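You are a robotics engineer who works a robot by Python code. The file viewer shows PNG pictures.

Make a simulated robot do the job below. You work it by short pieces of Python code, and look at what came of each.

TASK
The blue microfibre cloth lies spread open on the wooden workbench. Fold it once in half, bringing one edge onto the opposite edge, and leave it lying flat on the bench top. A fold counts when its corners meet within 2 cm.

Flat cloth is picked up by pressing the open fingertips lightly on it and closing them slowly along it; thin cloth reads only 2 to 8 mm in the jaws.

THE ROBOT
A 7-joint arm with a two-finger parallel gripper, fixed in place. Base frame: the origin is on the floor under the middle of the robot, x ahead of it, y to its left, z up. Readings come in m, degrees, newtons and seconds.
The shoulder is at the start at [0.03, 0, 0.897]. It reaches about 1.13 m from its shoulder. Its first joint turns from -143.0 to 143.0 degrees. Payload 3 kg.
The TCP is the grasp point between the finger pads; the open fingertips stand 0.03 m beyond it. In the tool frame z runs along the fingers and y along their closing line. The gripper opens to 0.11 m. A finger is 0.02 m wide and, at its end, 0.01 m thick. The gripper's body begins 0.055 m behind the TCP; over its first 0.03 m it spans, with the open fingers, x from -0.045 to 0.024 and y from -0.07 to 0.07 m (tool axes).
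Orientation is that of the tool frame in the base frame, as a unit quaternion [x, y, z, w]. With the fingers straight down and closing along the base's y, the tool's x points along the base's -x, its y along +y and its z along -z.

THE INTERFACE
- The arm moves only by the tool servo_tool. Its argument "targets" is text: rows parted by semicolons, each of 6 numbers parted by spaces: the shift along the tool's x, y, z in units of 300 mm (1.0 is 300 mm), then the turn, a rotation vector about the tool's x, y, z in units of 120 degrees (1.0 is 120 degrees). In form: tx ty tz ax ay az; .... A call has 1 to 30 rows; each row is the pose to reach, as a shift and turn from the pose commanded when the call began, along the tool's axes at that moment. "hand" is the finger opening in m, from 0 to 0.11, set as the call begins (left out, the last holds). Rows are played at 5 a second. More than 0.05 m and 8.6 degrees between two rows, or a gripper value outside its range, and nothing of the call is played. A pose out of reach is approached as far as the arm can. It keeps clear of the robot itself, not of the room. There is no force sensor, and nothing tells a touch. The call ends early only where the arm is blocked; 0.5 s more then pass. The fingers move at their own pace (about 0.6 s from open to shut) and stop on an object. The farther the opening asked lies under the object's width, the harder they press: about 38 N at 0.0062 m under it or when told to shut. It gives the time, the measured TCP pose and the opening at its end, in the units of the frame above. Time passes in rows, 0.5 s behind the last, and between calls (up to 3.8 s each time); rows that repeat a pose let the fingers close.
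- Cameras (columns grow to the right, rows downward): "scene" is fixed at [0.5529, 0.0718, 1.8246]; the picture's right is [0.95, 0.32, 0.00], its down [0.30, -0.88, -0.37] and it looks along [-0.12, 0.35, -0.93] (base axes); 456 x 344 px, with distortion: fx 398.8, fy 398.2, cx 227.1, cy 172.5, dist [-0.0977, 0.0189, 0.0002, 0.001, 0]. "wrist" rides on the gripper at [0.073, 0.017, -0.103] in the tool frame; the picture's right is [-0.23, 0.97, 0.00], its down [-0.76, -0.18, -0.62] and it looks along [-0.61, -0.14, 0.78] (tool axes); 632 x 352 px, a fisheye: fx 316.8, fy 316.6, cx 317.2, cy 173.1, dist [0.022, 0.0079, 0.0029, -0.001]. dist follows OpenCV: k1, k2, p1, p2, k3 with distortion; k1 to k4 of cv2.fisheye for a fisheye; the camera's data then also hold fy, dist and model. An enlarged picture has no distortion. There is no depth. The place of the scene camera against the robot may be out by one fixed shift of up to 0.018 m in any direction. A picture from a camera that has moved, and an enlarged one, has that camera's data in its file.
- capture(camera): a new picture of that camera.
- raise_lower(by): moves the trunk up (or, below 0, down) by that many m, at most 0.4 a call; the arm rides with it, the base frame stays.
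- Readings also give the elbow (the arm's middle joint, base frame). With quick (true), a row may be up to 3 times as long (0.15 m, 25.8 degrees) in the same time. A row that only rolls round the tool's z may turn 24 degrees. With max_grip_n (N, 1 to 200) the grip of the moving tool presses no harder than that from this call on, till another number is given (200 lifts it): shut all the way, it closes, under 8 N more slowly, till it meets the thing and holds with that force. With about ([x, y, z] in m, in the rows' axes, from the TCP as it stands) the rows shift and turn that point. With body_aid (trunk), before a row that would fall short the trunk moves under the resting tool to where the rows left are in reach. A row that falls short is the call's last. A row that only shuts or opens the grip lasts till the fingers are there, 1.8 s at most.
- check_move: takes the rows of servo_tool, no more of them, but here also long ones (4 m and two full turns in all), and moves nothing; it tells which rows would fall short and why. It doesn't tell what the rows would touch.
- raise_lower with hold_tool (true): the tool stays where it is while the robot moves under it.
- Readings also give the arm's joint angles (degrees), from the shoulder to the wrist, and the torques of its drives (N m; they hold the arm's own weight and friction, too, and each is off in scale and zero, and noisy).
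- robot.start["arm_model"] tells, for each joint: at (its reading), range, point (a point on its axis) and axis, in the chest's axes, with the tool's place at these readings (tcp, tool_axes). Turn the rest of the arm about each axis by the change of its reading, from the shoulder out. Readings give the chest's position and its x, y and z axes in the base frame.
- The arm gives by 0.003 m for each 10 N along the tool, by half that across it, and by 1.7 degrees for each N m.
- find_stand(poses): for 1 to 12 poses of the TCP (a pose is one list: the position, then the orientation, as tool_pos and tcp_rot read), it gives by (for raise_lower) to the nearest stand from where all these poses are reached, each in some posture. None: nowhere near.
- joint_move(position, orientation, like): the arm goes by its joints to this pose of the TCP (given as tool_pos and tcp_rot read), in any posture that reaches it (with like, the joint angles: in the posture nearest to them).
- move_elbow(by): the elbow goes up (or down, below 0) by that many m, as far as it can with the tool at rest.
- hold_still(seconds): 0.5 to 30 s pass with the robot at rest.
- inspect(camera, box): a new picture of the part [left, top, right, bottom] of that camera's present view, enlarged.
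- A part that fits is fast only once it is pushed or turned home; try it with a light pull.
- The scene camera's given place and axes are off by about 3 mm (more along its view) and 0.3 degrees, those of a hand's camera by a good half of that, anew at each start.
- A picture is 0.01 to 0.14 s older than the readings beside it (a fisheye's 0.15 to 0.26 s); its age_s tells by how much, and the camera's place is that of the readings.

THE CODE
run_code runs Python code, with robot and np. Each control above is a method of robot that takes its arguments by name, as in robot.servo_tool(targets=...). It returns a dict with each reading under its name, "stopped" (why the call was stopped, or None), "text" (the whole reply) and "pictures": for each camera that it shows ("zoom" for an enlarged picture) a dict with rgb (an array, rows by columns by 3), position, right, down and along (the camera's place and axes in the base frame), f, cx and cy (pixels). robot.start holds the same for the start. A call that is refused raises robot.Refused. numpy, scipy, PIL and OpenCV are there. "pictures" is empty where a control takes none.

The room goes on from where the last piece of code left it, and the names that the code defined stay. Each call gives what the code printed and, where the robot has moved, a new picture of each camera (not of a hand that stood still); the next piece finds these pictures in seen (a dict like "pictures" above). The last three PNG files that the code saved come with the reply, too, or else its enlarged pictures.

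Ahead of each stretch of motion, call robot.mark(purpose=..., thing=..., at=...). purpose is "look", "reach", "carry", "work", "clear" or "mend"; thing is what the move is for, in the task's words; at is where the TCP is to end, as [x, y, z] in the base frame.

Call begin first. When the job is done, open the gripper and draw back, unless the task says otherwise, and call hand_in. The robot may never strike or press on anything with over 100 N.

Request:
begin()

```text
The code runs in /workdir/runs/start0.
time: 0.0
tool_pos: [0.1685, 0.4545, 1.1124]
tcp_rot: [0.001, 1.0, 0.0, 0.0]
width: 0.1099
joint angles: [-61.2, 4.8, -9.9, 20.9, 19.3, 27.2, 63.5]
joint torques: [0.29, -14.67, 4.25, -4.23, 0.01, -0.04, -0.01]
elbow: [0.0673, 0.2508, 1.4348]
trunk travel left (down, up): [-0.275, 0.215]
chest position: [0.0002, 0.0012, 0.9797]
chest axes: [[1.0, -0.0004, -0.0002], [0.0004, 1.0, -0.0001], [0.0002, 0.0001, 1.0]]
at 0 s; pictures: scene, wrist
```

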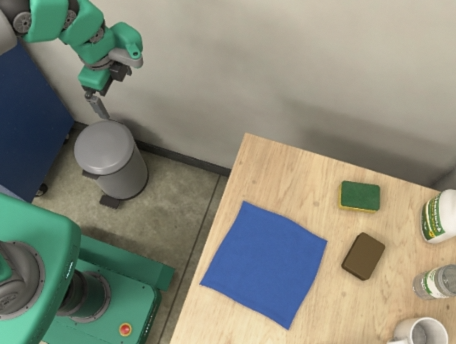

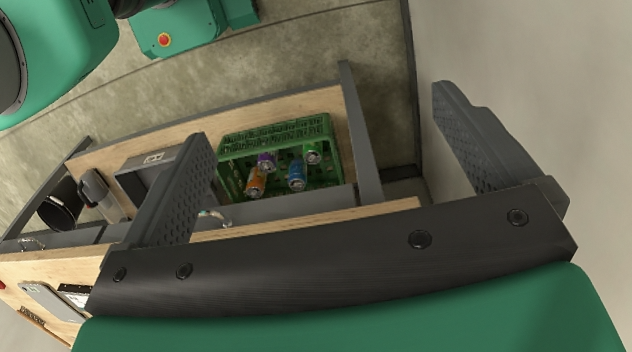

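```python
import json
print({k:v for k,v in robot.start.items() if k not in('pictures',)})
for k,p in robot.start['pictures'].items():
    print(k,{a:b for a,b in p.items() if a!='rgb'})
r=robot.inspect(camera='scene',box=[180,180,350,344])
print(r['text']); print({a:b for a,b in r['pictures']['zoom'].items() if a!='rgb'})
z0=r['pictures']['zoom']
```

```text
{'stopped': None, 'text': 'time: 0.0\ntool_pos: [0.1685, 0.4545, 1.1124]\ntcp_rot: [0.001, 1.0, 0.0, 0.0]\nwidth: 0.1099\njoint angles: [-61.2, 4.8, -9.9, 20.9, 19.3, 27.2, 63.5]\njoint torques: [0.29, -14.67, 4.25, -4.23, 0.01, -0.04, -0.01]\nelbow: [0.0673, 0.2508, 1.4348]\ntrunk travel left (down, up): [-0.275, 0.215]\nchest position: [0.0002, 0.0012, 0.9797]\nchest axes: [[1.0, -0.0004, -0.0002], [0.0004, 1.0, -0.0001], [0.0002, 0.0001, 1.0]]', 'time': 0.0, 'tool_pos': [0.1685, 0.4545, 1.1124], 'tcp_rot': [0.001, 1.0, 0.0, 0.0], 'width': 0.1099, 'joint angles': [-61.2, 4.8, -9.9, 20.9, 19.3, 27.2, 63.5], 'joint torques': [0.29, -14.67, 4.25, -4.23, 0.01, -0.04, -0.01], 'elbow': [0.0673, 0.2508, 1.4348], 'trunk travel left (down, up)': [-0.275, 0.215], 'chest position': [0.0002, 0.0012, 0.9797], 'chest axes': [[1.0, -0.0004, -0.0002], [0.0004, 1.0, -0.0001], [0.0002, 0.0001, 1.0]], 'arm_model': {'at': [-61.25, 4.82, -9.86, 20.86, 19.28, 27.24, 63.51], 'range': [[-141.0, 141.0], [-24.0, 37.0], [-36.0, 36.0], [-17.0, 37.0], [-164.0, 164.0], [-39.0, 39.0], [-172.0, 172.0]], 'point': [[0.0299, -0.0001, -0.0835], [0.0385, 0.0158, 0.1442], [0.0448, 0.053, 0.2825], [0.0675, 0.2529, 0.4543], [0.0993, 0.3166, 0.444], [0.1681, 0.4545, 0.3291], [0.1681, 0.4545, 0.2691]], 'axis': [[0.0002, 0.0001, -1.0], [-2.6302, 1.443, -0.0004], [0.9316, 1.698, -0.499], [-3.463, 1.5158, -1.3075], [0.4419, 0.8855, -0.1438], [-2.6843, 1.3395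, -0.0005], [0.0001, -0.0001, -1.0]], 'slides': [False, False, False, False, False, False, False], 'tcp': [0.1681, 0.4544, 0.1341], 'tool_axes': [[-1.0, 0.0005, -0.0001], [0.0005, 1.0, -0.0001], [0.0001, -0.0001, -1.0]]}}
scene {'position': array([0.5529, 0.0718, 1.8246]), 'right': array([0.9468, 0.3217, 0.    ]), 'down': array([ 0.2991, -0.8802, -0.3685]), 'along': array([-0.1186,  0.3489, -0.9296]), 'f': 398.8, 'cx': 227.1, 'cy': 172.5, 'fy': 398.2, 'dist': array([-0.0977,  0.0189,  0.0002,  0.001 ,  0.    ]), 'model': 'radial', 'age_s': 0.025}
wrist {'position': array([0.0972, 0.4728, 1.215 ]), 'right': array([0.2278, 0.9737, 0.0013]), 'down': array([ 0.7621, -0.1792,  0.6223]), 'along': array([ 0.6061, -0.1407, -0.7827]), 'f': 316.8, 'cx': 317.2, 'cy': 173.1, 'fy': 316.6, 'dist': array([ 0.022 ,  0.0079,  0.0029, -0.001 ]), 'model': 'fisheye', 'age_s': 0.198}
2.05 times; it has an f, cx and cy of its own
{'position': array([0.5529, 0.0718, 1.8246]), 'right': array([0.9468, 0.3217, 0.    ]), 'down': array([ 0.2991, -0.8802, -0.3685]), 'along': array([-0.1186,  0.3489, -0.9296]), 'f': 818.7, 'cx': 147.9, 'cy': -15.5, 'age_s': 0.025}
at 0 s; pictures: 002_zoom.png
```

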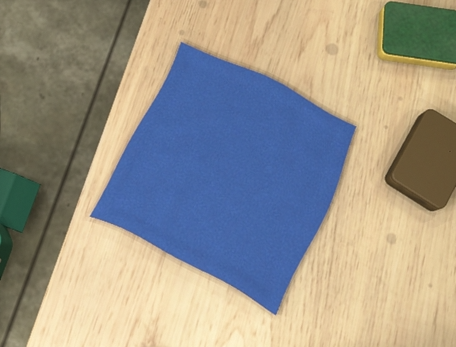

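```python
from PIL import Image
import cv2
S0=robot.start['pictures']['scene']; W0=robot.start['pictures']['wrist']
Image.fromarray(S0['rgb']).resize((456*3,344*3),Image.LANCZOS).save('s0.png')
Image.fromarray(W0['rgb']).resize((632*2,352*2),Image.LANCZOS).save('w0.png')
r=robot.inspect(camera='wrist',box=[300,120,480,260]); zw=r['pictures']['zoom']; print({a:b for a,b in zw.items() if a!='rgb'})
Image.fromarray(zw['rgb']).save('zw.png')
```

```text
{'position': array([0.0972, 0.4728, 1.215 ]), 'right': array([0.2278, 0.9737, 0.0013]), 'down': array([ 0.7621, -0.1792,  0.6223]), 'along': array([ 0.6061, -0.1407, -0.7827]), 'f': 1001.9, 'cx': 55.8, 'cy': 254.5, 'age_s': 0.198}
at 0 s; pictures: s0.png, w0.png, zw.png
```

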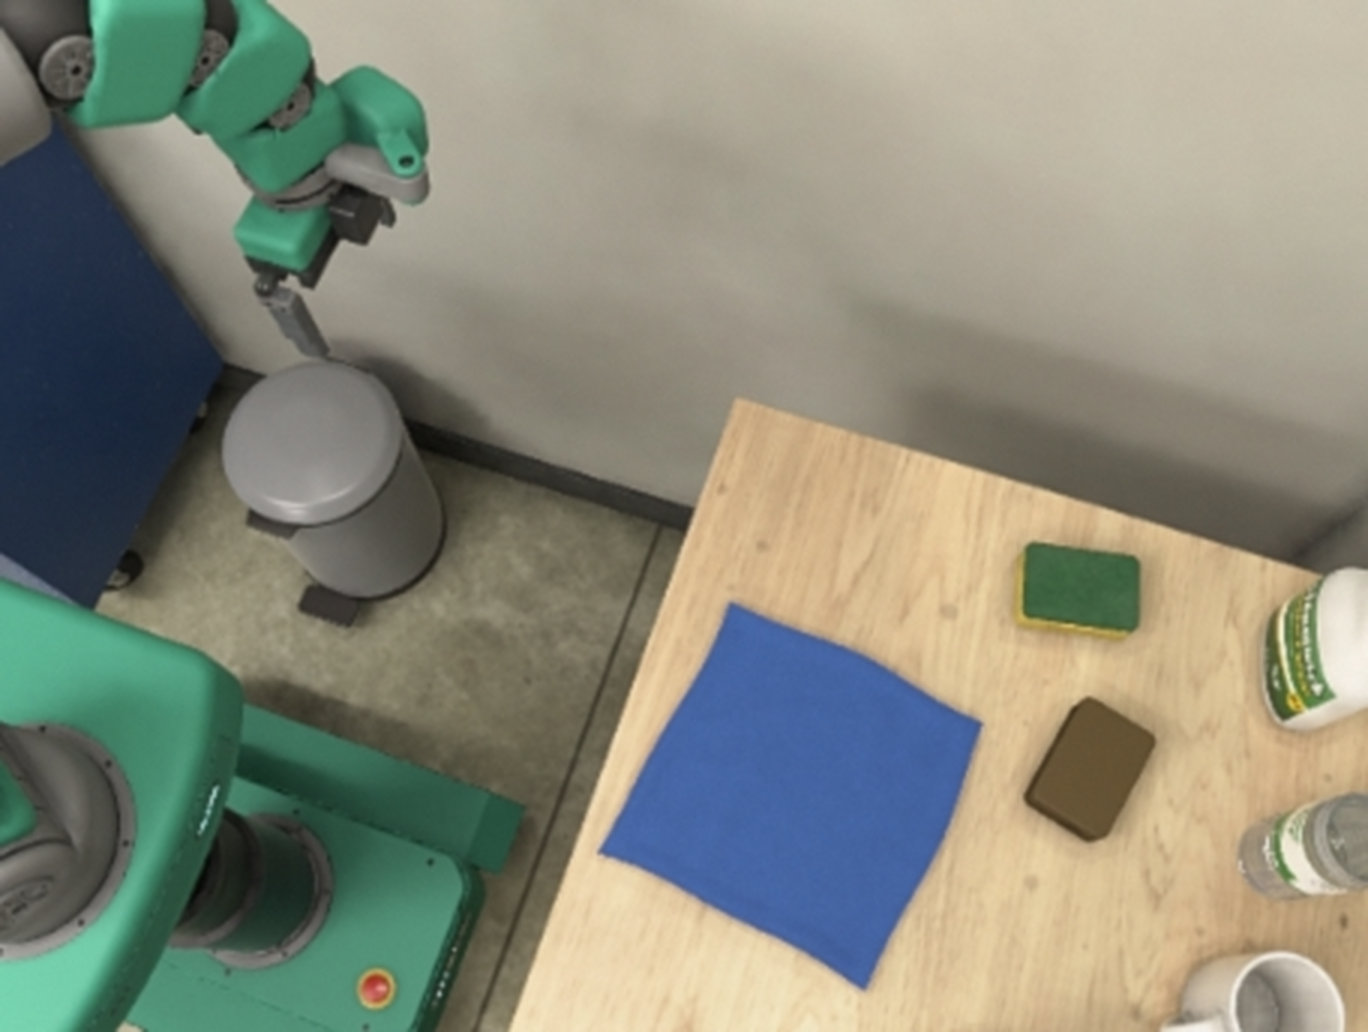

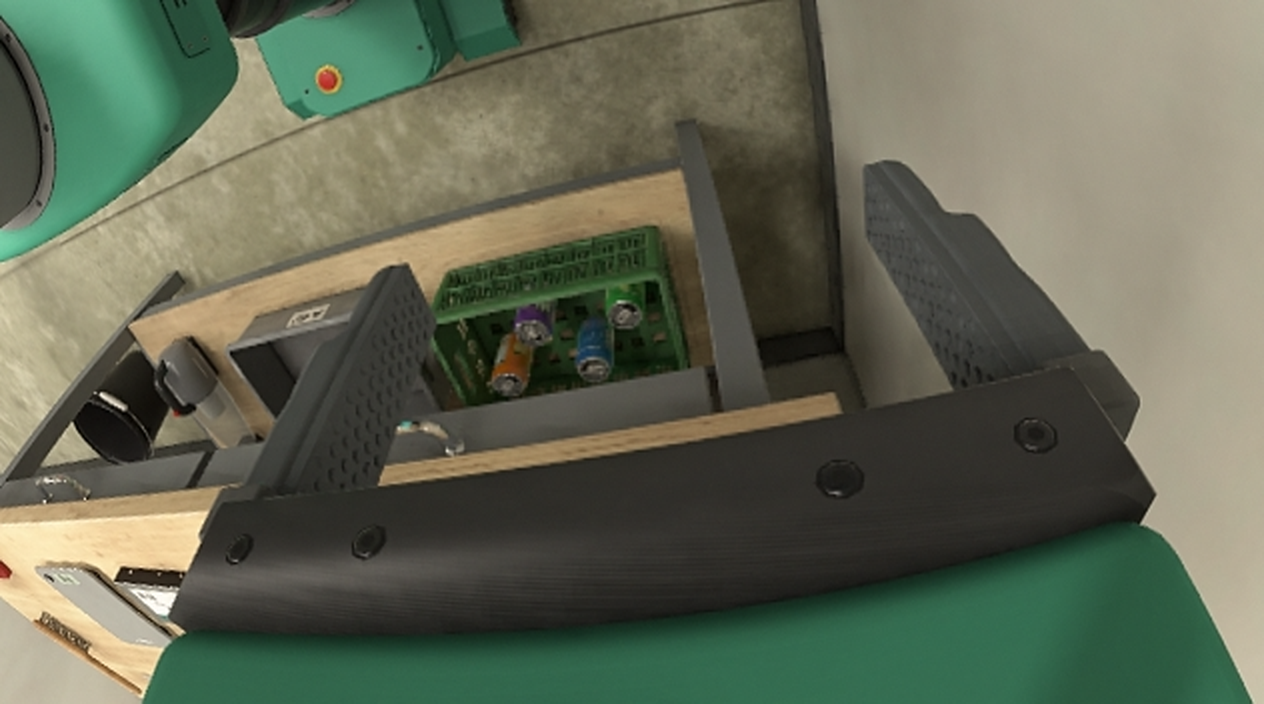

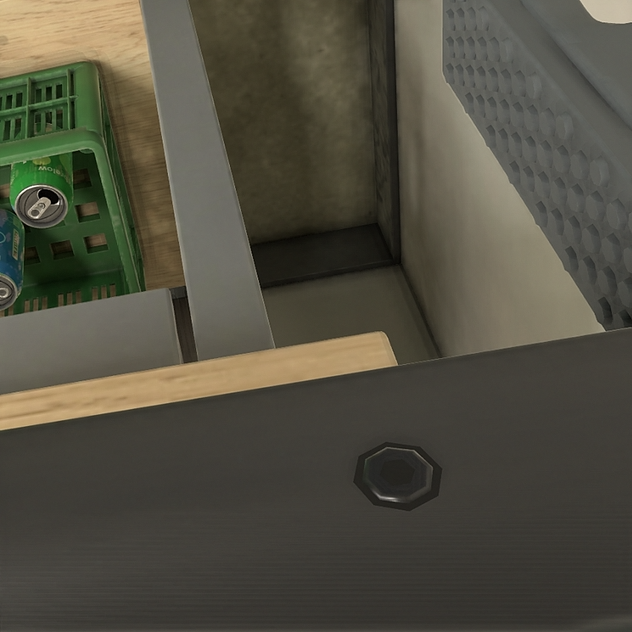

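```python
from scipy.spatial.transform import Rotation as Rot
def ray(p,u,v):
    m=p.get('model'); f=p['f']; fy=p.get('fy',f)
    K=np.array([[f,0,p['cx']],[0,fy,p['cy']],[0,0,1.]])
    pt=np.array([[[u,v]]],float)
    if m=='fisheye': x,y=cv2.fisheye.undistortPoints(pt,K,np.array(p['dist']).reshape(4,1))[0,0]
    elif m=='radial': x,y=cv2.undistortPoints(pt,K,np.array(p['dist']))[0,0]
    else: x,y=(u-p['cx'])/f,(v-p['cy'])/fy
    d=x*np.array(p['right'])+y*np.array(p['down'])+np.array(p['along'])
    return np.array(p['position']),d/np.linalg.norm(d)
def onz(p,u,v,z):
    o,d=ray(p,u,v); return o+d*(z-o[2])/d[2]
def proj(p,P):
    P=np.atleast_2d(P)-np.array(p['position'])
    c=np.stack([P@p['right'],P@p['down'],P@p['along']],1)
    m=p.get('model'); f=p['f']; fy=p.get('fy',f)
    K=np.array([[f,0,p['cx']],[0,fy,p['cy']],[0,0,1.]])
    if m=='fisheye': return cv2.fisheye.projectPoints(c[None],np.zeros(3),np.zeros(3),K,np.array(p['dist']).reshape(4,1))[0][0]
    if m=='radial': return cv2.projectPoints(c,np.zeros(3),np.zeros(3),K,np.array(p['dist']))[0][:,0]
    return np.stack([c[:,0]/c[:,2]*f+p['cx'],c[:,1]/c[:,2]*fy+p['cy']],1)
def tri(rays):
    A=np.zeros((3,3));b=np.zeros(3)
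    for o,d in rays:
        M=np.eye(3)-np.outer(d,d);A+=M;b+=M@o
    P=np.linalg.solve(A,b)
    return P,[np.linalg.norm((np.eye(3)-np.outer(d,d))@(P-o)) for o,d in rays]
print(tri([ray(S0,739/3-.33,398/3-.33),ray(zw,398,365)]))
print(tri([ray(S0,739/3-.33,398/3-.33),ray(zw,385,332)]))
# e-stop button
print(tri([ray(S0,376/3-.33,988/3-.33),ray(W0,328/2-.25,79/2-.25)]))
for z in (.8,.85,.9,.95):
    print(z,'corner',onz(S0,246,132.3,z).round(3),[onz(z0,*q,z).round(3)[:2] for q in [(181,42.5),(356,126),(276.5,315),(90,216)]])
    print('   wristedge',onz(zw,385,332,z).round(3),onz(zw,0,395,z).round(3),onz(W0,50,260,z).round(3))
# wall
print([onz(W0,u/2,v/2,0).round(3) for u,v in [(805,10),(828,320)]])
r=robot.inspect(camera='wrist',box=[0,200,150,352]); zw2=r['pictures']['zoom']
r=robot.inspect(camera='scene',box=[60,30,160,130]); zs2=r['pictures']['zoom']
```

```text
(array([0.44454907, 0.54859085, 0.89073769]), [np.float64(0.0024461752149160794), np.float64(0.002446175214916022)])
(array([0.44190087, 0.55171571, 0.87442844]), [np.float64(0.002255414050444452), np.float64(0.0022554140504442415)])
(array([ 0.19342597, -0.05773561,  0.24914214]), [np.float64(0.0009857510218245717), np.float64(0.0009857510218244739)])
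0.8 corner [0.434 0.592 0.8  ] [array([0.49 , 0.393]), array([0.732, 0.359]), array([0.696, 0.114]), array([0.453, 0.148])]
   wristedge [0.515 0.566 0.8  ] [0.515 0.341 0.8  ] [ 0.566 -0.495  0.8  ]
0.85 corner [0.439 0.567 0.85 ] [array([0.493, 0.377]), array([0.723, 0.345]), array([0.689, 0.112]), array([0.458, 0.145])]
   wristedge [0.465 0.555 0.85 ] [0.465 0.357 0.85 ] [ 0.509 -0.379  0.85 ]
0.9 corner [0.445 0.541 0.9  ] [array([0.496, 0.362]), array([0.715, 0.331]), array([0.682, 0.11 ]), array([0.463, 0.141])]
   wristedge [0.415 0.544 0.9  ] [0.414 0.373 0.9  ] [ 0.453 -0.262  0.9  ]
0.95 corner [0.451 0.516 0.95 ] [array([0.499, 0.346]), array([0.706, 0.317]), array([0.675, 0.108]), array([0.467, 0.137])]
   wristedge [0.364 0.532 0.95 ] [0.364 0.389 0.95 ] [ 0.396 -0.145  0.95 ]
[array([0.329, 0.748, 0.   ]), array([1.067, 0.734, 0.   ])]
at 0 s; pictures: 004_zoom.png, 005_zoom.png
```

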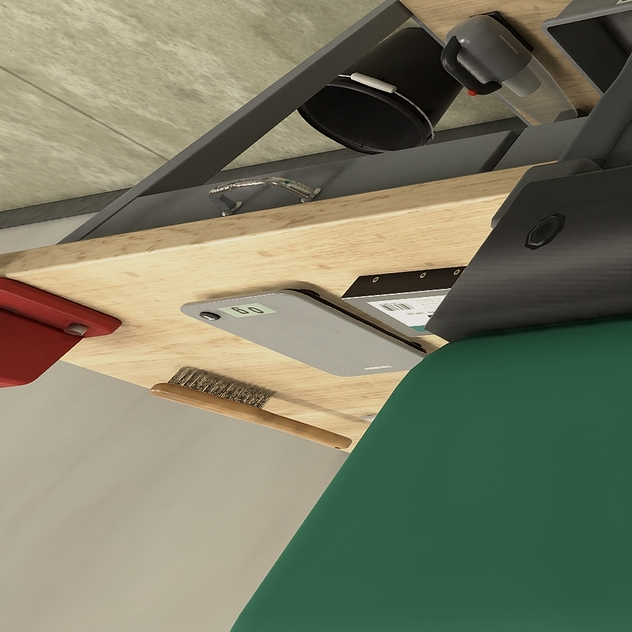

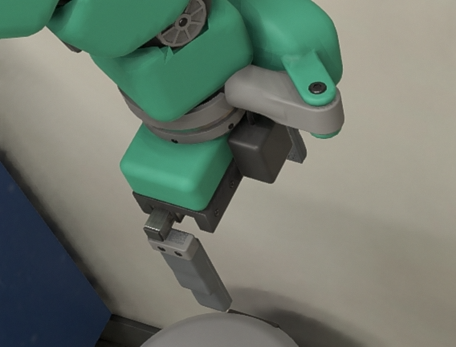

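```python
def bluemask(rgb):
    a=rgb.astype(int); return ((a[...,2]-a[...,0])>35)
def outline(p,z):
    m=bluemask(p['rgb']).astype(np.uint8)
    cs,_=cv2.findContours(m,cv2.RETR_EXTERNAL,cv2.CHAIN_APPROX_NONE)
    c=max(cs,key=cv2.contourArea)[:,0]
    return np.array([onz(p,u,v,z) for u,v in c])
# front edge height
for q in [(500,191),(300,230),(100,263)]:
    o,d=ray(zw2,*q); print((o+d*(0.444-o[0])/d[0]).round(3))
for q in [(739,398),(600,800),(512,1030)]:
    print(onz(S0,q[0]/3-.33,q[1]/3-.33,0.9).round(3))
O=outline(z0,0.903)
rect=cv2.minAreaRect((O[:,:2]*1000).astype(np.float32)); print(rect)
def Rdown(yaw,tilt=0):
    # yaw about base z; tilt>0: fingers point toward -y' (wrist leans to +y')
    R0=Rot.from_quat([0,1,0,0])
    return Rot.from_euler('z',yaw,degrees=True)*Rot.from_euler('x',-tilt,degrees=True)*R0
print(Rdown(-8,40).as_matrix().round(2))
cmdP=np.array(robot.start['tool_pos']); cmdR=Rot.from_quat([0,1,0,0])
def rows(poses,P=None,R=None):
    P=cmdP if P is None else P; R=cmdR if R is None else R
    out=[]
    for p,r in poses:
        t=R.inv().apply(np.array(p)-P)/0.3; a=np.degrees((R.inv()*r).as_rotvec())/120
        out.append(' '.join('%.5f'%x for x in [*t,*a]))
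    return '; '.join(out)
poses=[([.45,.225,1.1],Rdown(-8)),([.573,.135,1.0],Rdown(-8)),([.573,.135,.93],Rdown(-8)),([.59,.23,1.02],Rdown(-8,20)),([.605,.35,.94],Rdown(-8,45))]
print(robot.check_move(targets=rows(poses))['text'])
print(robot.find_stand(poses=[[*p,*r.as_quat()] for p,r in poses])['text'])
```

```text
[ 0.444 -0.054  0.901]
[ 0.444 -0.282  0.91 ]
[ 0.444 -0.544  0.913]
[0.445 0.541 0.9  ]
[0.45  0.179 0.9  ]
[0.446 0.002 0.9  ]
((592.06201171875, 238.87252807617188), (230.05091857910156, 227.07418823242188), 81.59873962402344)
[[-0.99  0.11 -0.09]
 [ 0.14  0.76 -0.64]
 [-0.   -0.64 -0.77]]
would fall short: row 5 (row 5: joint 6 at its end (1 is at the shoulder); short by 0.07 m and 12.0 degrees; no clear posture reaches the last pose from here; it does with the tool turned by [9.0, -9.0, 8.0] degrees about the base axes; with body_aid the robot looks for a place from which the rows are in reach)
by: None
at 0 s; pictures: scene, wrist
```

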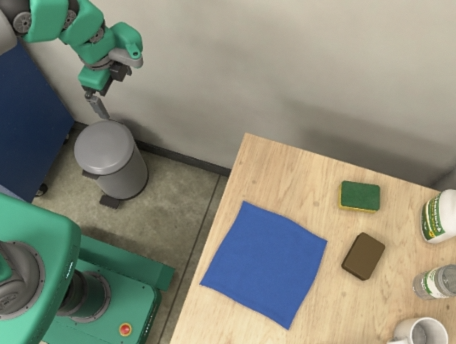

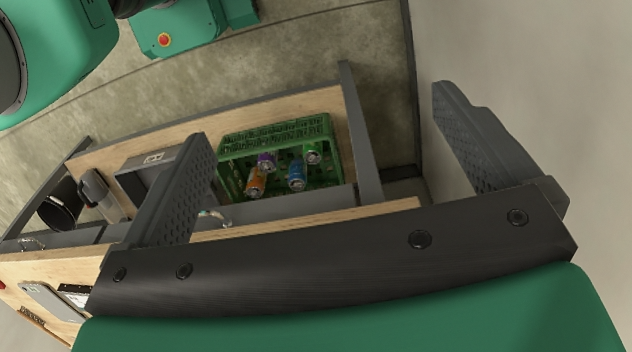

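```python
ctr=np.array([.592,.239])
def Rf(yaw,dirang,tilt):
    # dirang: direction of travel; wrist leans toward travel direction by tilt
    d=np.array([np.cos(np.radians(dirang)),np.sin(np.radians(dirang)),0])
    ax=np.cross([0,0,1],d)
    return Rot.from_rotvec(ax*np.radians(tilt))*Rdown(yaw)
for name,dirang,yaws in [('R->L',81.6,[-8.4]),('L->R',-98.4,[-8.4]),('far->near',171.6,[81.6,-98.4])]:
    d=np.array([np.cos(np.radians(dirang)),np.sin(np.radians(dirang))])
    for yaw in yaws:
        for T in (30,45,60):
            poses=[([.45,.225,1.1],Rdown(yaw/2)),([*(ctr-d*.1),1.0],Rdown(yaw)),([*(ctr-d*.1),.93],Rdown(yaw)),([*ctr,1.02],Rf(yaw,dirang,T/2)),([*(ctr+d*.11),.935],Rf(yaw,dirang,T)),([*(ctr+d*.16),1.0],Rf(yaw,dirang,T))]
            print(name,yaw,T,robot.check_move(targets=rows(poses))['text'][:260])
```

```text
R->L -8.4 30 would fall short: row 5, 6 (row 5: joint 6 at its end (1 is at the shoulder); short by 0.023 m and 2.0 degrees; no clear posture reaches the last pose from here; it does with the tool turned by [9.0, -11.0, 5.0] degrees about the base axes; with body_aid the r
R->L -8.4 45 would fall short: row 5, 6 (row 5: joint 6 at its end (1 is at the shoulder); short by 0.076 m and 13.0 degrees; no clear posture reaches the last pose from here; it does with the tool turned by [19.0, -18.0, 15.0] degrees about the base axes; with body_aid th
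R->L -8.4 60 would fall short: row 5, 6 (row 5: joint 6 at its end (1 is at the shoulder); short by 0.113 m and 25.0 degrees; no clear posture reaches the last pose from here; with body_aid the robot looks for a place from which the rows are in reach)
L->R -8.4 30 every row is in reach
L->R -8.4 45 every row is in reach
L->R -8.4 60 every row is in reach
far->near 81.6 30 every row is in reach
far->near 81.6 45 every row is in reach
far->near 81.6 60 every row is in reach
far->near -98.4 30 every row is in reach
far->near -98.4 45 every row is in reach
far->near -98.4 60 every row is in reach
at 0 s; pictures: scene, wrist
```

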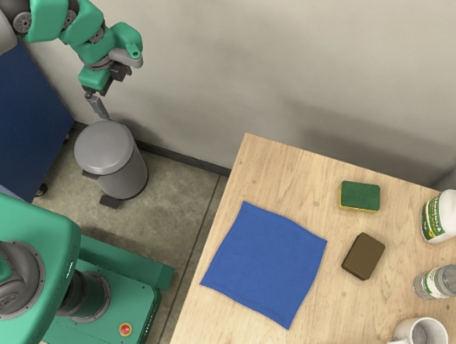

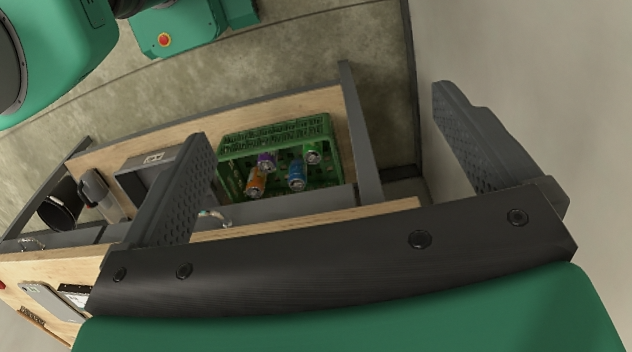

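```python
from scipy.spatial.transform import Slerp
def line(P1,R1,n,P0=None,R0=None,ease=True):
    P0=cmdP if P0 is None else P0; R0=cmdR if R0 is None else R0
    s=np.arange(1,n+1)/n
    if ease: s=0.5*s+0.5*(0.5-0.5*np.cos(np.pi*s))
    sl=Slerp([0,1],Rot.concatenate([R0,R1]))
    return [(P0+(np.array(P1)-P0)*k,sl(min(k,1))) for k in s]
def go(poses,**kw):
    global cmdP,cmdR,last
    r=robot.servo_tool(targets=rows(poses),**kw)
    cmdP=np.array(poses[-1][0],float); cmdR=poses[-1][1]; last=r
    print('stopped',r['stopped'],'| cmd',cmdP.round(4),'pos',r['tool_pos'],'rot err',np.degrees((Rot.from_quat(r['tcp_rot'])*cmdR.inv()).as_rotvec()).round(2),'w',r['width'])
    print('  q',r['joint angles'],'tau',r['joint torques'],'chest',r['chest position'])
    return r
YAW=-8.4
robot.mark(purpose='reach',thing='blue microfibre cloth, middle of its left edge',at=[0.606,0.33,0.935])
r=go(line([0.49,0.365,1.10],Rdown(YAW),9),hand=0.036)
```

```text
stopped None | cmd [0.49  0.365 1.1  ] pos [0.4889, 0.3668, 1.1004] rot err [ 0.01  0.11 -0.09] w 0.0361
  q [-35.9, 11.6, -1.8, 13.7, 3.0, 30.1, 46.4] tau [-0.03, -19.89, 1.58, -4.76, 0.08, 0.1, -0.06] chest [0.0004, 0.0011, 0.9797]
at 3 s; pictures: scene, wrist
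```

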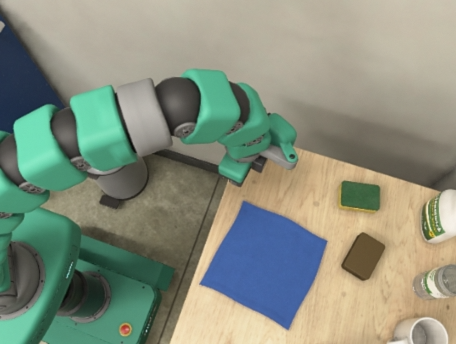

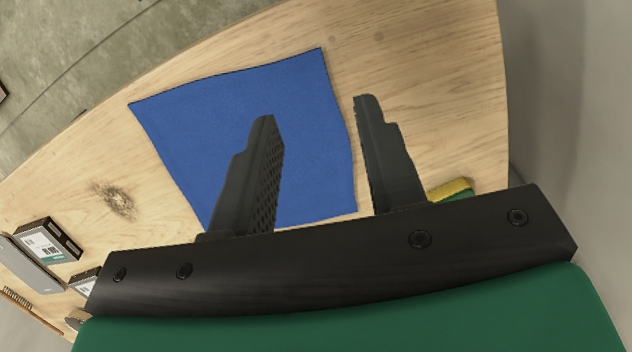

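```python
W1=seen['wrist']; S1=seen['scene']
print({a:b for a,b in W1.items() if a!='rgb'})
def zoom(cam,box):
    return robot.inspect(camera=cam,box=[int(x) for x in box])['pictures']['zoom']
zA=zoom('wrist',[280,10,400,130]); zD=zoom('wrist',[100,60,200,160]); zB=zoom('wrist',[300,150,400,250])
```

```text
{'position': array([0.423 , 0.3945, 1.2028]), 'right': array([0.3676, 0.93  , 0.0027]), 'down': array([ 0.7266, -0.289 ,  0.6233]), 'along': array([ 0.5805, -0.2271, -0.782 ]), 'f': 316.8, 'cx': 317.2, 'cy': 173.1, 'fy': 316.6, 'dist': array([ 0.022 ,  0.0079,  0.0029, -0.001 ]), 'model': 'fisheye', 'age_s': 0.206}
at 3 s; pictures: 024_zoom.png, 025_zoom.png, 026_zoom.png
```

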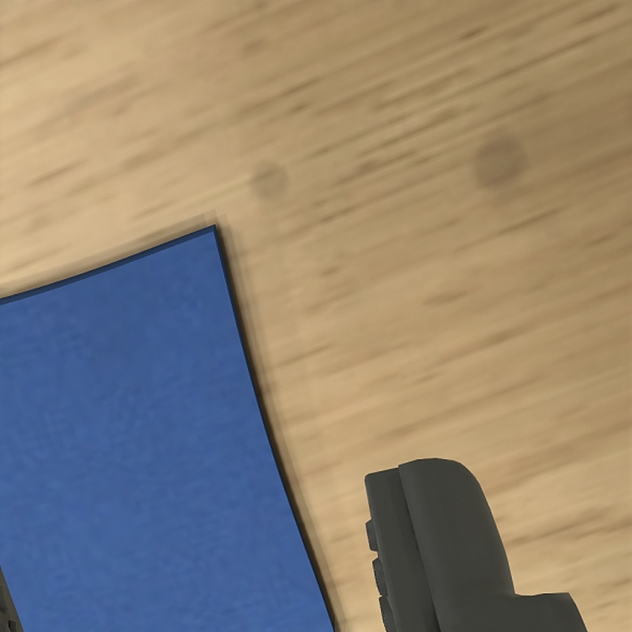

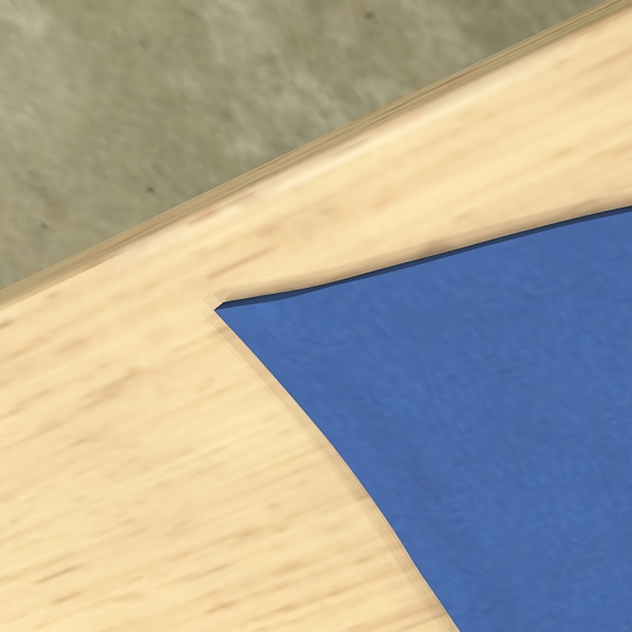

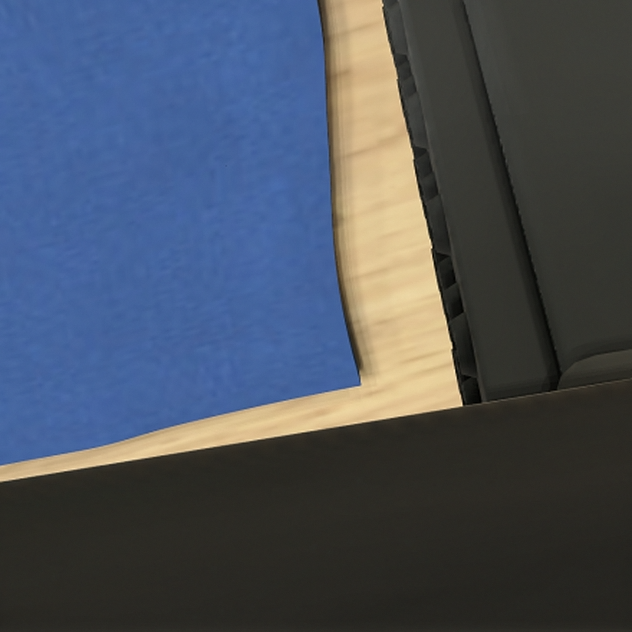

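```python
sA=zoom('scene',[215,180,291,237]); sD=zoom('scene',[180,255,256,312]); sB=zoom('scene',[280,215,356,272]); sC=zoom('scene',[250,287,326,344])
def corner(p,dirv,z=0.903):
    O=outline(p,z); k=np.argmax(O[:,:2]@np.array(dirv)); return proj(p,O[k])[0]
cs={'A':corner(sA,[-1,1.3]),'D':corner(sD,[-1.3,-1]),'B':corner(sB,[1.3,1]),'C':corner(sC,[1,-1.3])}
print(cs)
wr={'A':ray(zA,215,232),'D':ray(zD,214,309),'B':ray(zB,360,385)}
sr={'A':ray(sA,*cs['A']),'D':ray(sD,*cs['D']),'B':ray(sB,*cs['B']),'C':ray(sC,*cs['C'])}
for k in wr: print(k,tri([wr[k],sr[k]]))
def at(r,z): o,d=r; return o+d*(z-o[2])/d[2]
for z in (.89,.895,.9,.905,.91,.915):
    print(z,[(at(wr[k],z)-at(sr[k],z))[:2].round(4) for k in wr])
```

```text
{'A': array([167.88425558, 124.97031498]), 'D': array([115.90710626, 175.98975199]), 'B': array([281.88597904, 156.00278999]), 'C': array([227.90594112, 259.03126631])}
A (array([0.49968545, 0.36364143, 0.90577667]), [np.float64(0.005348028537829321), np.float64(0.0053480285378294246)])
D (array([0.46648637, 0.14134377, 0.90623358]), [np.float64(0.003487807209829183), np.float64(0.003487807209829321)])
B (array([0.71484497, 0.33214506, 0.91308514]), [np.float64(0.0055611831063554695), np.float64(0.0055611831063555285)])
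0.89 [array([0.0136, 0.0005]), array([ 0.0108, -0.013 ]), array([ 0.0269, -0.0018])]
0.895 [array([0.0119, 0.0025]), array([ 0.0096, -0.0083]), array([0.0226, 0.0006])]
0.9 [array([0.0103, 0.0046]), array([ 0.0083, -0.0037]), array([0.0184, 0.003 ])]
0.905 [array([0.0086, 0.0066]), array([0.007 , 0.0009]), array([0.0141, 0.0054])]
0.91 [array([0.0069, 0.0086]), array([0.0057, 0.0055]), array([0.0099, 0.0078])]
0.915 [array([0.0052, 0.0107]), array([0.0044, 0.0102]), array([0.0057, 0.0102])]
at 3 s; pictures: 028_zoom.png, 029_zoom.png, 030_zoom.png
```

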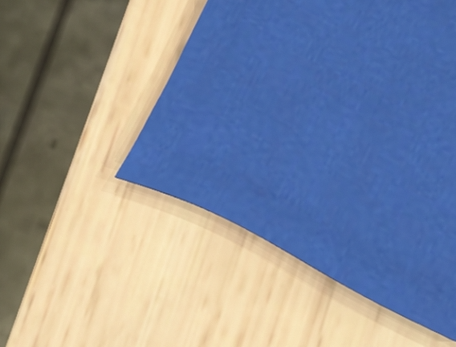

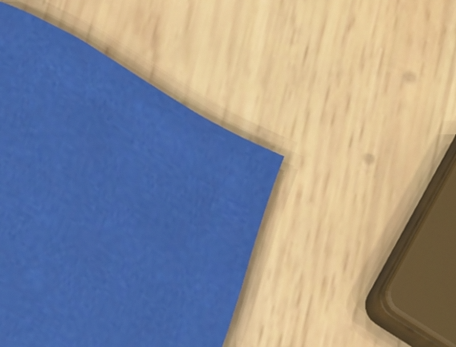

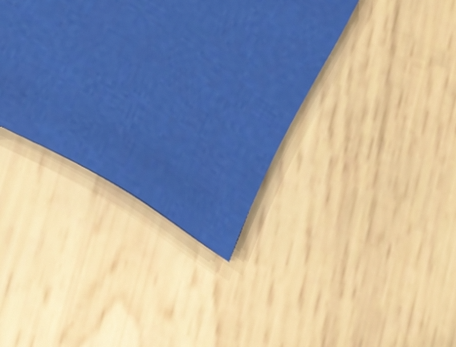

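```python
ZC=0.915; OFF=np.array([0.005,0.0103,0])
Cn={k:at(sr[k],ZC)+OFF for k in sr}
print({k:v.round(4) for k,v in Cn.items()})
mL=(Cn['A']+Cn['B'])/2; mR=(Cn['C']+Cn['D'])/2
ey=(mL-mR)/np.linalg.norm(mL-mR); ex=np.cross(ey,[0,0,1]); C0=(mL+mR)/2
print(ey,np.degrees(np.arctan2(ex[1],ex[0])),np.linalg.norm(mL-mR),C0)
def cf(P): P=np.asarray(P)-C0; return np.stack([P@ex,P@ey,P[...,2]],-1)
def bf(x,y,z=0): return C0+ex*x+ey*y+np.array([0,0,z])
print({k:cf(v).round(4) for k,v in Cn.items()})
O=cf(outline(z0,ZC)+OFF)
for x in np.arange(-.1,.11,.02):
    s=O[abs(O[:,0]-x)<.002]; print(round(x,2),s[:,1].min().round(4),s[:,1].max().round(4))
YAW=np.degrees(np.arctan2(ex[1],ex[0]))
yedge=O[abs(O[:,0])<.005][:,1].max()
Pg=bf(0,yedge-0.018-0.009,0.03)
print(Pg)
r=go(line(Pg+[0,0,0.035],Rdown(YAW),7))
```

```text
{'A': array([0.5012, 0.3674, 0.915 ]), 'D': array([0.469 , 0.1501, 0.915 ]), 'B': array([0.7166, 0.3368, 0.915 ]), 'C': array([0.6839, 0.1197, 0.915 ])}
[0.14790144 0.98900211 0.        ] -8.505331389771534 0.21967494160936687 [0.59267086 0.24350089 0.915     ]
{'A': array([-0.1088,  0.109 ,  0.    ]), 'D': array([-0.1085, -0.1107,  0.    ]), 'B': array([0.1088, 0.1106, 0.    ]), 'C': array([ 0.1085, -0.109 ,  0.    ])}
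-0.1 -0.1086 0.1093
-0.08 -0.1057 0.1102
-0.06 -0.1046 0.1116
-0.04 -0.1049 0.1136
-0.02 -0.1057 0.1161
0.0 -0.1056 0.1175
0.02 -0.105 0.1173
0.04 -0.1039 0.1144
0.06 -0.1042 0.1121
0.08 -0.1058 0.1103
0.1 -0.1083 0.1101
[0.60605802 0.33301948 0.945     ]
stopped None | cmd [0.6061 0.333  0.98  ] pos [0.6055, 0.3313, 0.981] rot err [0.01 0.11 0.02] w 0.0361
  q [-30.5, 17.3, 0.4, 11.3, -0.3, 27.6, 38.4] tau [-0.13, -23.68, 0.36, -5.29, -0.02, 0.02, -0.03] chest [0.0007, 0.0012, 0.9797]
at 5 s; pictures: scene, wrist
```

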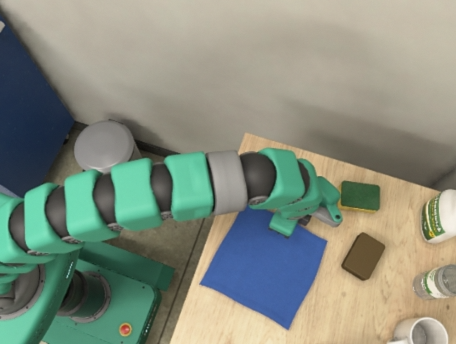

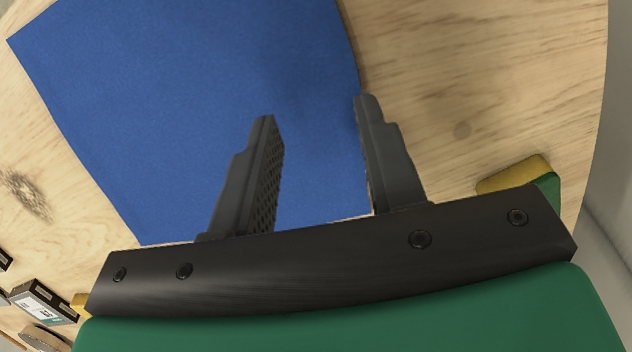

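```python
W2=seen['wrist']
def ortho(p,z,x0,x1,y0,y1,res=0.001,off=np.zeros(3)):
    xs=np.arange(x0,x1,res); ys=np.arange(y0,y1,res)
    X,Y=np.meshgrid(xs,ys[::-1]); P=np.stack([X.ravel(),Y.ravel(),np.full(X.size,z)],1)-off
    uv=proj(p,P).reshape(*X.shape,2).astype(np.float32)
    return cv2.remap(p['rgb'],uv[...,0],uv[...,1],cv2.INTER_CUBIC)
zD2=zoom('wrist',[0,10,70,80]); zB2=zoom('wrist',[330,170,400,240]); zK2=zoom('wrist',[420,90,520,190])
a=ortho(W1,.912,.44,.8,-.05,.55); b=ortho(W2,.912,.44,.8,-.05,.55); c=ortho(S0,.912,.44,.8,-.05,.55,off=OFF)
Image.fromarray(np.hstack([a,b,c])).save('o.png')
Image.fromarray(np.hstack([zD2['rgb'],zB2['rgb']])).save('zz.png')
print(zD2['rgb'].shape)
```

```text
(632, 632, 3)
at 5 s; pictures: o.png, zz.png
```

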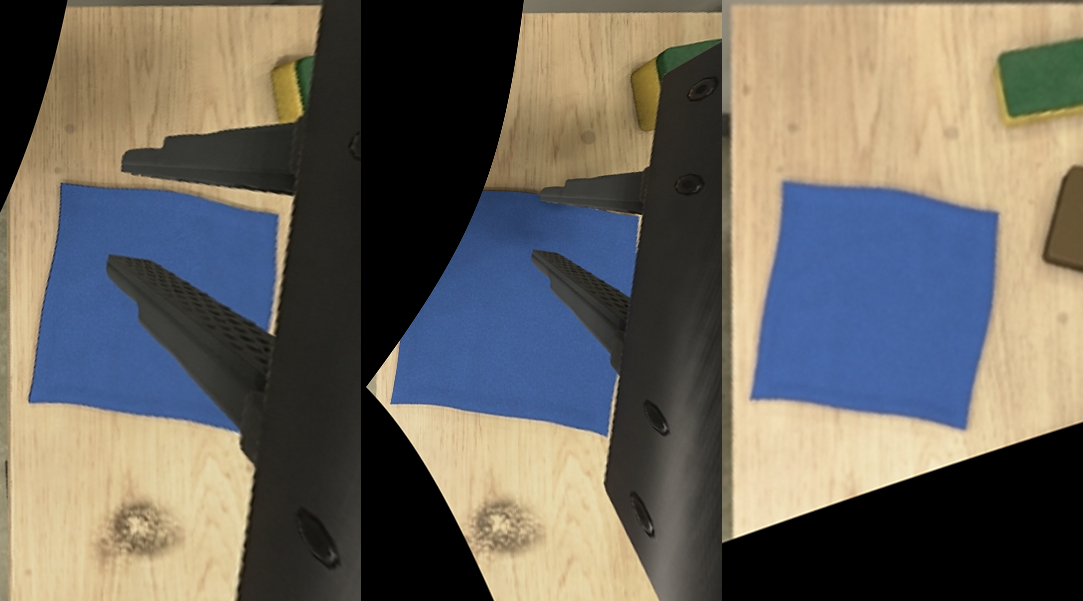

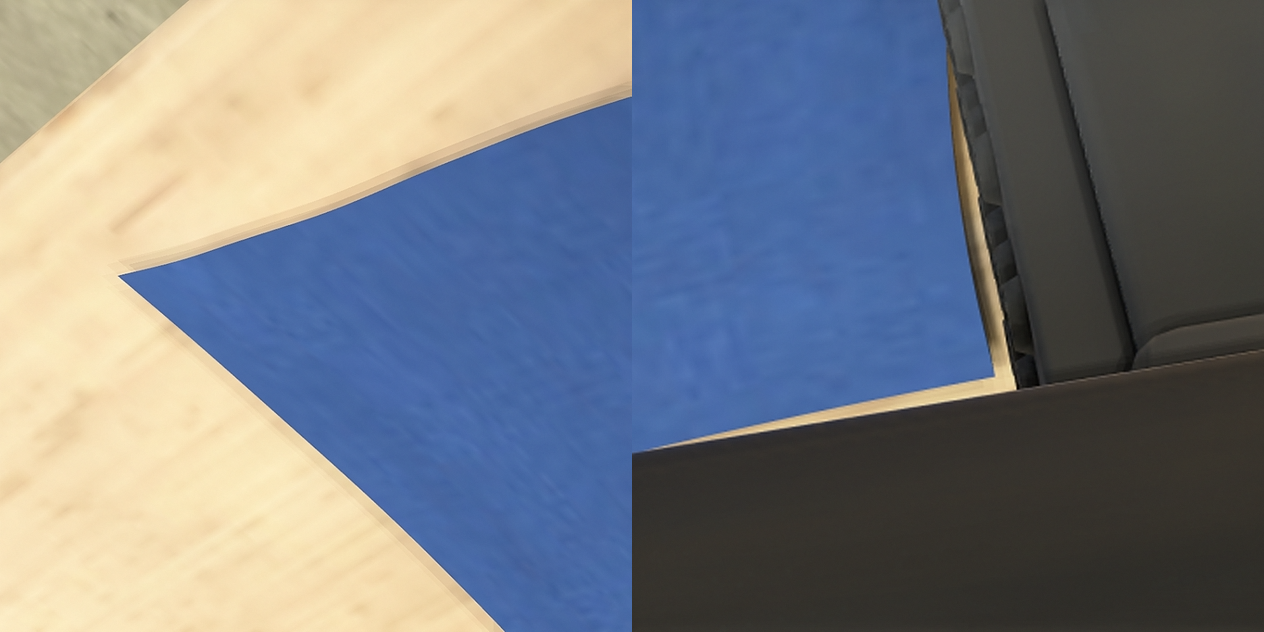

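```python
print(tri([wr['D'],ray(zD2,118,275)])); print(tri([wr['B'],ray(zB2,995-632,376)]))
def hp(im):
    g=cv2.cvtColor(im,cv2.COLOR_RGB2GRAY).astype(np.float32); return cv2.GaussianBlur(g,(0,0),1.5)-cv2.GaussianBlur(g,(0,0),10)
def shift(p1,p2,z,cx,cy,h=0.03,res=0.0005):
    a=hp(ortho(p1,z,cx-h,cx+h,cy-h,cy+h,res)); b=hp(ortho(p2,z,cx-h-.008,cx+h+.008,cy-h-.008,cy+h+.008,res))
    m=cv2.matchTemplate(b,a,cv2.TM_CCOEFF_NORMED); _,mx,_,(u,v)=cv2.minMaxLoc(m)
    du=dv=0
    if 0<u<m.shape[1]-1: du=.5*(m[v,u-1]-m[v,u+1])/(m[v,u-1]-2*m[v,u]+m[v,u+1])
    if 0<v<m.shape[0]-1: dv=.5*(m[v-1,u]-m[v+1,u])/(m[v-1,u]-2*m[v,u]+m[v+1,u])
    return np.round([(u+du-(m.shape[1]-1)/2)*res*1000,-(v+dv-(m.shape[0]-1)/2)*res*1000,mx],2)
for z in (.906,.909,.912,.915,.918):
    print(z,[shift(W1,W2,z,*c,h=h) for c,h in [((.578,.022),.03),((.65,.46),.028),((.64,.08),.025),((.66,.425),.012)]])
zF=zoom('wrist',[240,70,400,170])
Rm=Rot.from_quat(last['tcp_rot']); Pm=np.array(last['tool_pos'])
im=zF['rgb'].copy()
for sy in (-1,1):
    for x in (-.01,.01):
        for y in (.018,.028):
            u,v=proj(zF,Pm+Rm.apply([x,sy*y,.03]))[0]; cv2.circle(im,(int(u),int(v)),3,(255,0,0),-1)
Image.fromarray(im).resize((im.shape[1]*2,im.shape[0]*2)).save('f.png')
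```

```text
(array([0.46900549, 0.14743197, 0.91257517]), [np.float64(0.00038168096133769496), np.float64(0.00038168096133780116)])
(array([0.75944015, 0.32854397, 0.87345029]), [np.float64(0.00023156631935131546), np.float64(0.00023156631935118585)])
0.906 [array([-0.73, -1.65,  0.88]), array([-0.68, -2.49,  0.89]), array([-0.73, -1.16,  0.94]), array([-0.6 , -0.4 ,  0.33])]
0.909 [array([0.16, 0.33, 0.85]), array([-0.36, -3.44,  0.89]), array([-0.28,  0.36,  0.94]), array([-0.64, -1.13,  0.38])]
0.912 [array([1.12, 2.35, 0.83]), array([-0.01, -4.44,  0.88]), array([0.18, 1.87, 0.94]), array([ 0.31, -2.46,  0.41])]
0.915 [array([1.98, 4.39, 0.79]), array([ 0.25, -5.41,  0.84]), array([0.61, 3.39, 0.94]), array([-0.17, -3.39,  0.44])]
0.918 [array([2.79, 6.36, 0.76]), array([ 0.38, -6.23,  0.83]), array([0.99, 4.87, 0.93]), array([-0.44, -4.1 ,  0.39])]
at 5 s; pictures: f.png
```

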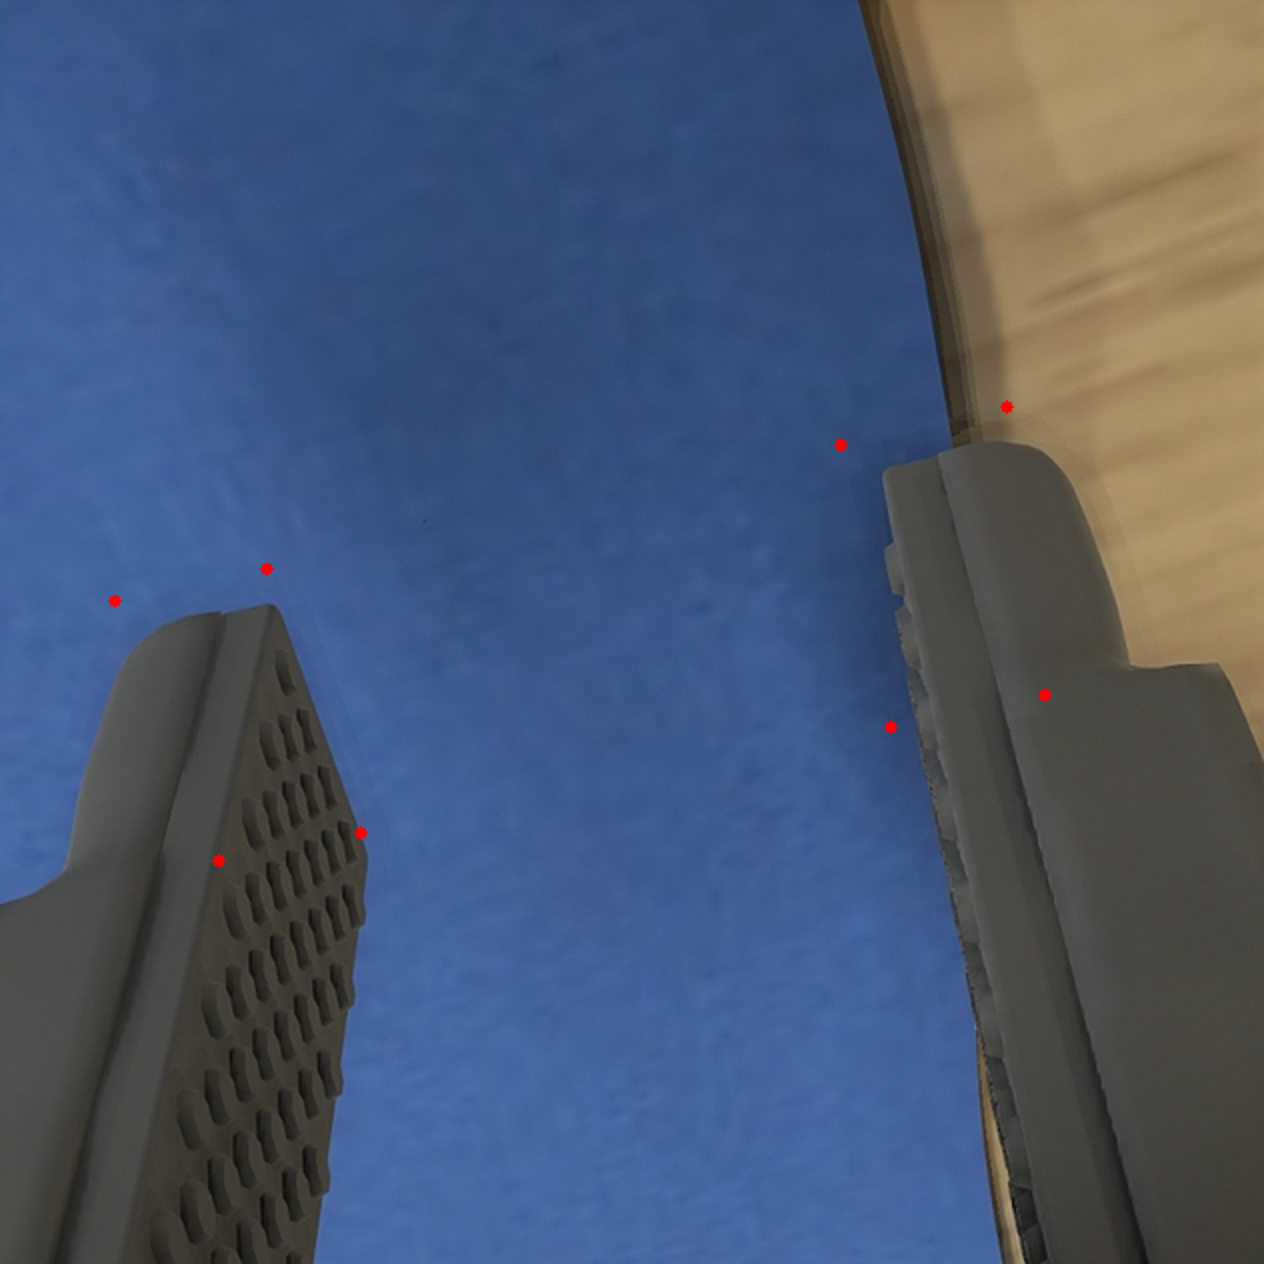

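```python
ZT=0.905; ZC=0.908
for q in [(861,0),(900,130),(925,260),(952,440)]:
    print(cf(onz(zF,q[0]/2,q[1]/2,ZC)).round(4))
print('tcp',cf(Pm).round(4),'cmd',cf(cmdP).round(4))
print('A',cf(at(wr['A'],ZC)).round(4),'B',cf(at(wr['B'],ZC)).round(4),'D',cf(at(wr['D'],ZC)).round(4))
print('B2',cf(onz(zB2,995-632,376,ZC)).round(4),'D2',cf(onz(zD2,118,275,ZC)).round(4))
```

```text
[-0.0231  0.1137 -0.007 ]
[-0.0136  0.115  -0.007 ]
[-0.0038  0.1154 -0.007 ]
[ 0.011   0.1154 -0.007 ]
tcp [-0.0003  0.0887  0.066 ] cmd [-0.      0.0905  0.065 ]
A [-0.1066  0.1091 -0.007 ] B [ 0.1167  0.1103 -0.007 ] D [-0.1071 -0.1166 -0.007 ]
B2 [ 0.1155  0.1085 -0.007 ] D2 [-0.1089 -0.1197 -0.007 ]
at 5 s; pictures: none, as the robot has not moved
```

```python
Pg=bf(0.002,0.0885); Pg[2]=0.938
robot.mark(purpose='reach',thing='blue microfibre cloth, middle of its left edge',at=Pg.round(4).tolist())
r=go(line(Pg,Rdown(YAW),6))
zF3=zoom('wrist',[240,60,400,160])
```

```text
stopped None | cmd [0.6077 0.3307 0.938 ] pos [0.6081, 0.3306, 0.9383] rot err [0.01 0.11 0.02] w 0.0361
  q [-30.2, 17.9, 0.3, 12.4, -0.3, 25.5, 38.2] tau [0.34, -23.57, 0.51, -4.48, 0.08, -0.01, -0.04] chest [0.0006, 0.0011, 0.9797]
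at 7 s; pictures: scene, wrist, 038_zoom.png
```

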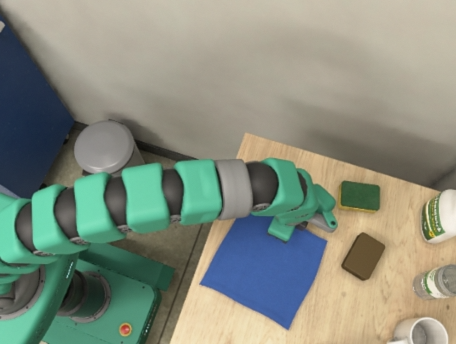

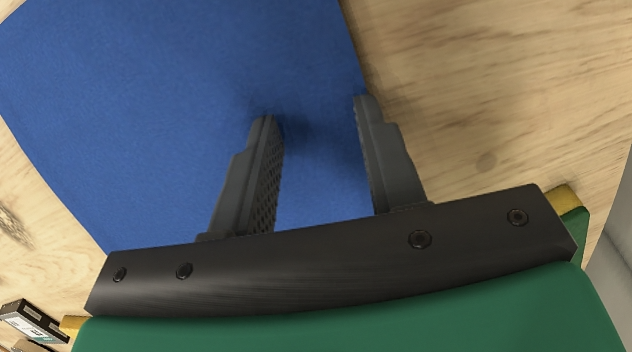

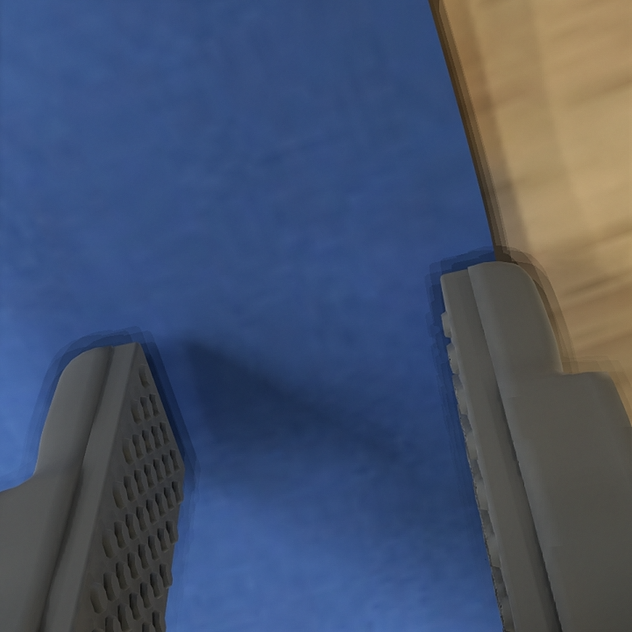

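```python
W3=seen['wrist']
for z in (.898,.901,.904,.907):
    print(z,'2-3',[shift(W2,W3,z,*c,h=h) for c,h in [((.62,.02),.02),((.65,.46),.028),((.65,.08),.02),((.60,.39),.015)]])
    print(z,'1-3',[shift(W1,W3,z,*c,h=h) for c,h in [((.62,.02),.02),((.65,.46),.028),((.65,.08),.02),((.60,.44),.015)]])
Rm=Rot.from_quat(last['tcp_rot']); Pm=np.array(last['tool_pos'])
print('tip',onz(zF3,137,343,.9083),'shadow',[onz(zF3,187,338,z).round(4) for z in (.9083,.905,.902)])
print(W2['position'],W3['position'])
```

```text
0.898 2-3 [array([ 1.52, -1.29,  0.95]), array([1.  , 0.97, 0.9 ]), array([-1.36, -8.  ,  0.21]), array([1.17, 1.4 , 0.83])]
0.898 1-3 [array([-1.32, -8.  ,  0.94]), array([-0.96,  1.3 ,  0.89]), array([-1.33, -7.32,  0.44]), array([-1.39,  0.45,  0.27])]
0.901 2-3 [array([1.18, 0.39, 0.97]), array([0.51, 0.43, 0.91]), array([-0.12, -1.5 ,  0.23]), array([0.92, 1.34, 0.84])]
0.901 1-3 [array([-0.79, -4.45,  0.94]), array([-0.92, -0.21,  0.89]), array([-1.2 , -3.86,  0.39]), array([-0.79, -1.17,  0.31])]
0.904 2-3 [array([0.7 , 2.  , 0.93]), array([-0.06, -0.18,  0.89]), array([-0.18,  1.12,  0.19]), array([0.65, 1.16, 0.82])]
0.904 1-3 [array([-0.54, -0.88,  0.93]), array([-0.96, -1.77,  0.88]), array([-1.22, -1.03,  0.28]), array([ 0.01, -2.2 ,  0.41])]
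0.907 2-3 [array([0.49, 3.62, 0.95]), array([-0.64, -0.72,  0.88]), array([1.21, 5.1 , 0.24]), array([0.45, 1.07, 0.84])]
0.907 1-3 [array([-0.15,  2.77,  0.92]), array([-1.11, -3.3 ,  0.85]), array([0.72, 4.49, 0.24]), array([ 0.4 , -3.17,  0.54])]
tip [0.59849149 0.31367998 0.9083    ] shadow [array([0.6002, 0.3199, 0.9083]), array([0.6017, 0.3189, 0.905 ]), array([0.603, 0.318, 0.902])]
[0.5377 0.3596 1.0847] [0.54   0.3598 1.0433]
at 7 s; pictures: none, as the robot has not moved
```

```python
Pg=bf(0.002,0.0878); Pg[2]=0.932
robot.mark(purpose='reach',thing='blue microfibre cloth, middle of its left edge',at=Pg.round(4).tolist())
r=go(line(Pg,Rdown(YAW),2))
zF4=zoom('wrist',[240,60,400,160])
```

```text
stopped None | cmd [0.6076 0.33   0.932 ] pos [0.6069, 0.3307, 0.9339] rot err [0.   0.   0.02] w 0.0361
  q [-30.2, 18.0, 0.3, 12.6, -0.3, 25.2, 38.2] tau [0.41, -20.67, 0.42, -2.25, 0.07, 0.52, -0.06] chest [0.0006, 0.0011, 0.9797]
at 8 s; pictures: scene, wrist, 041_zoom.png
```

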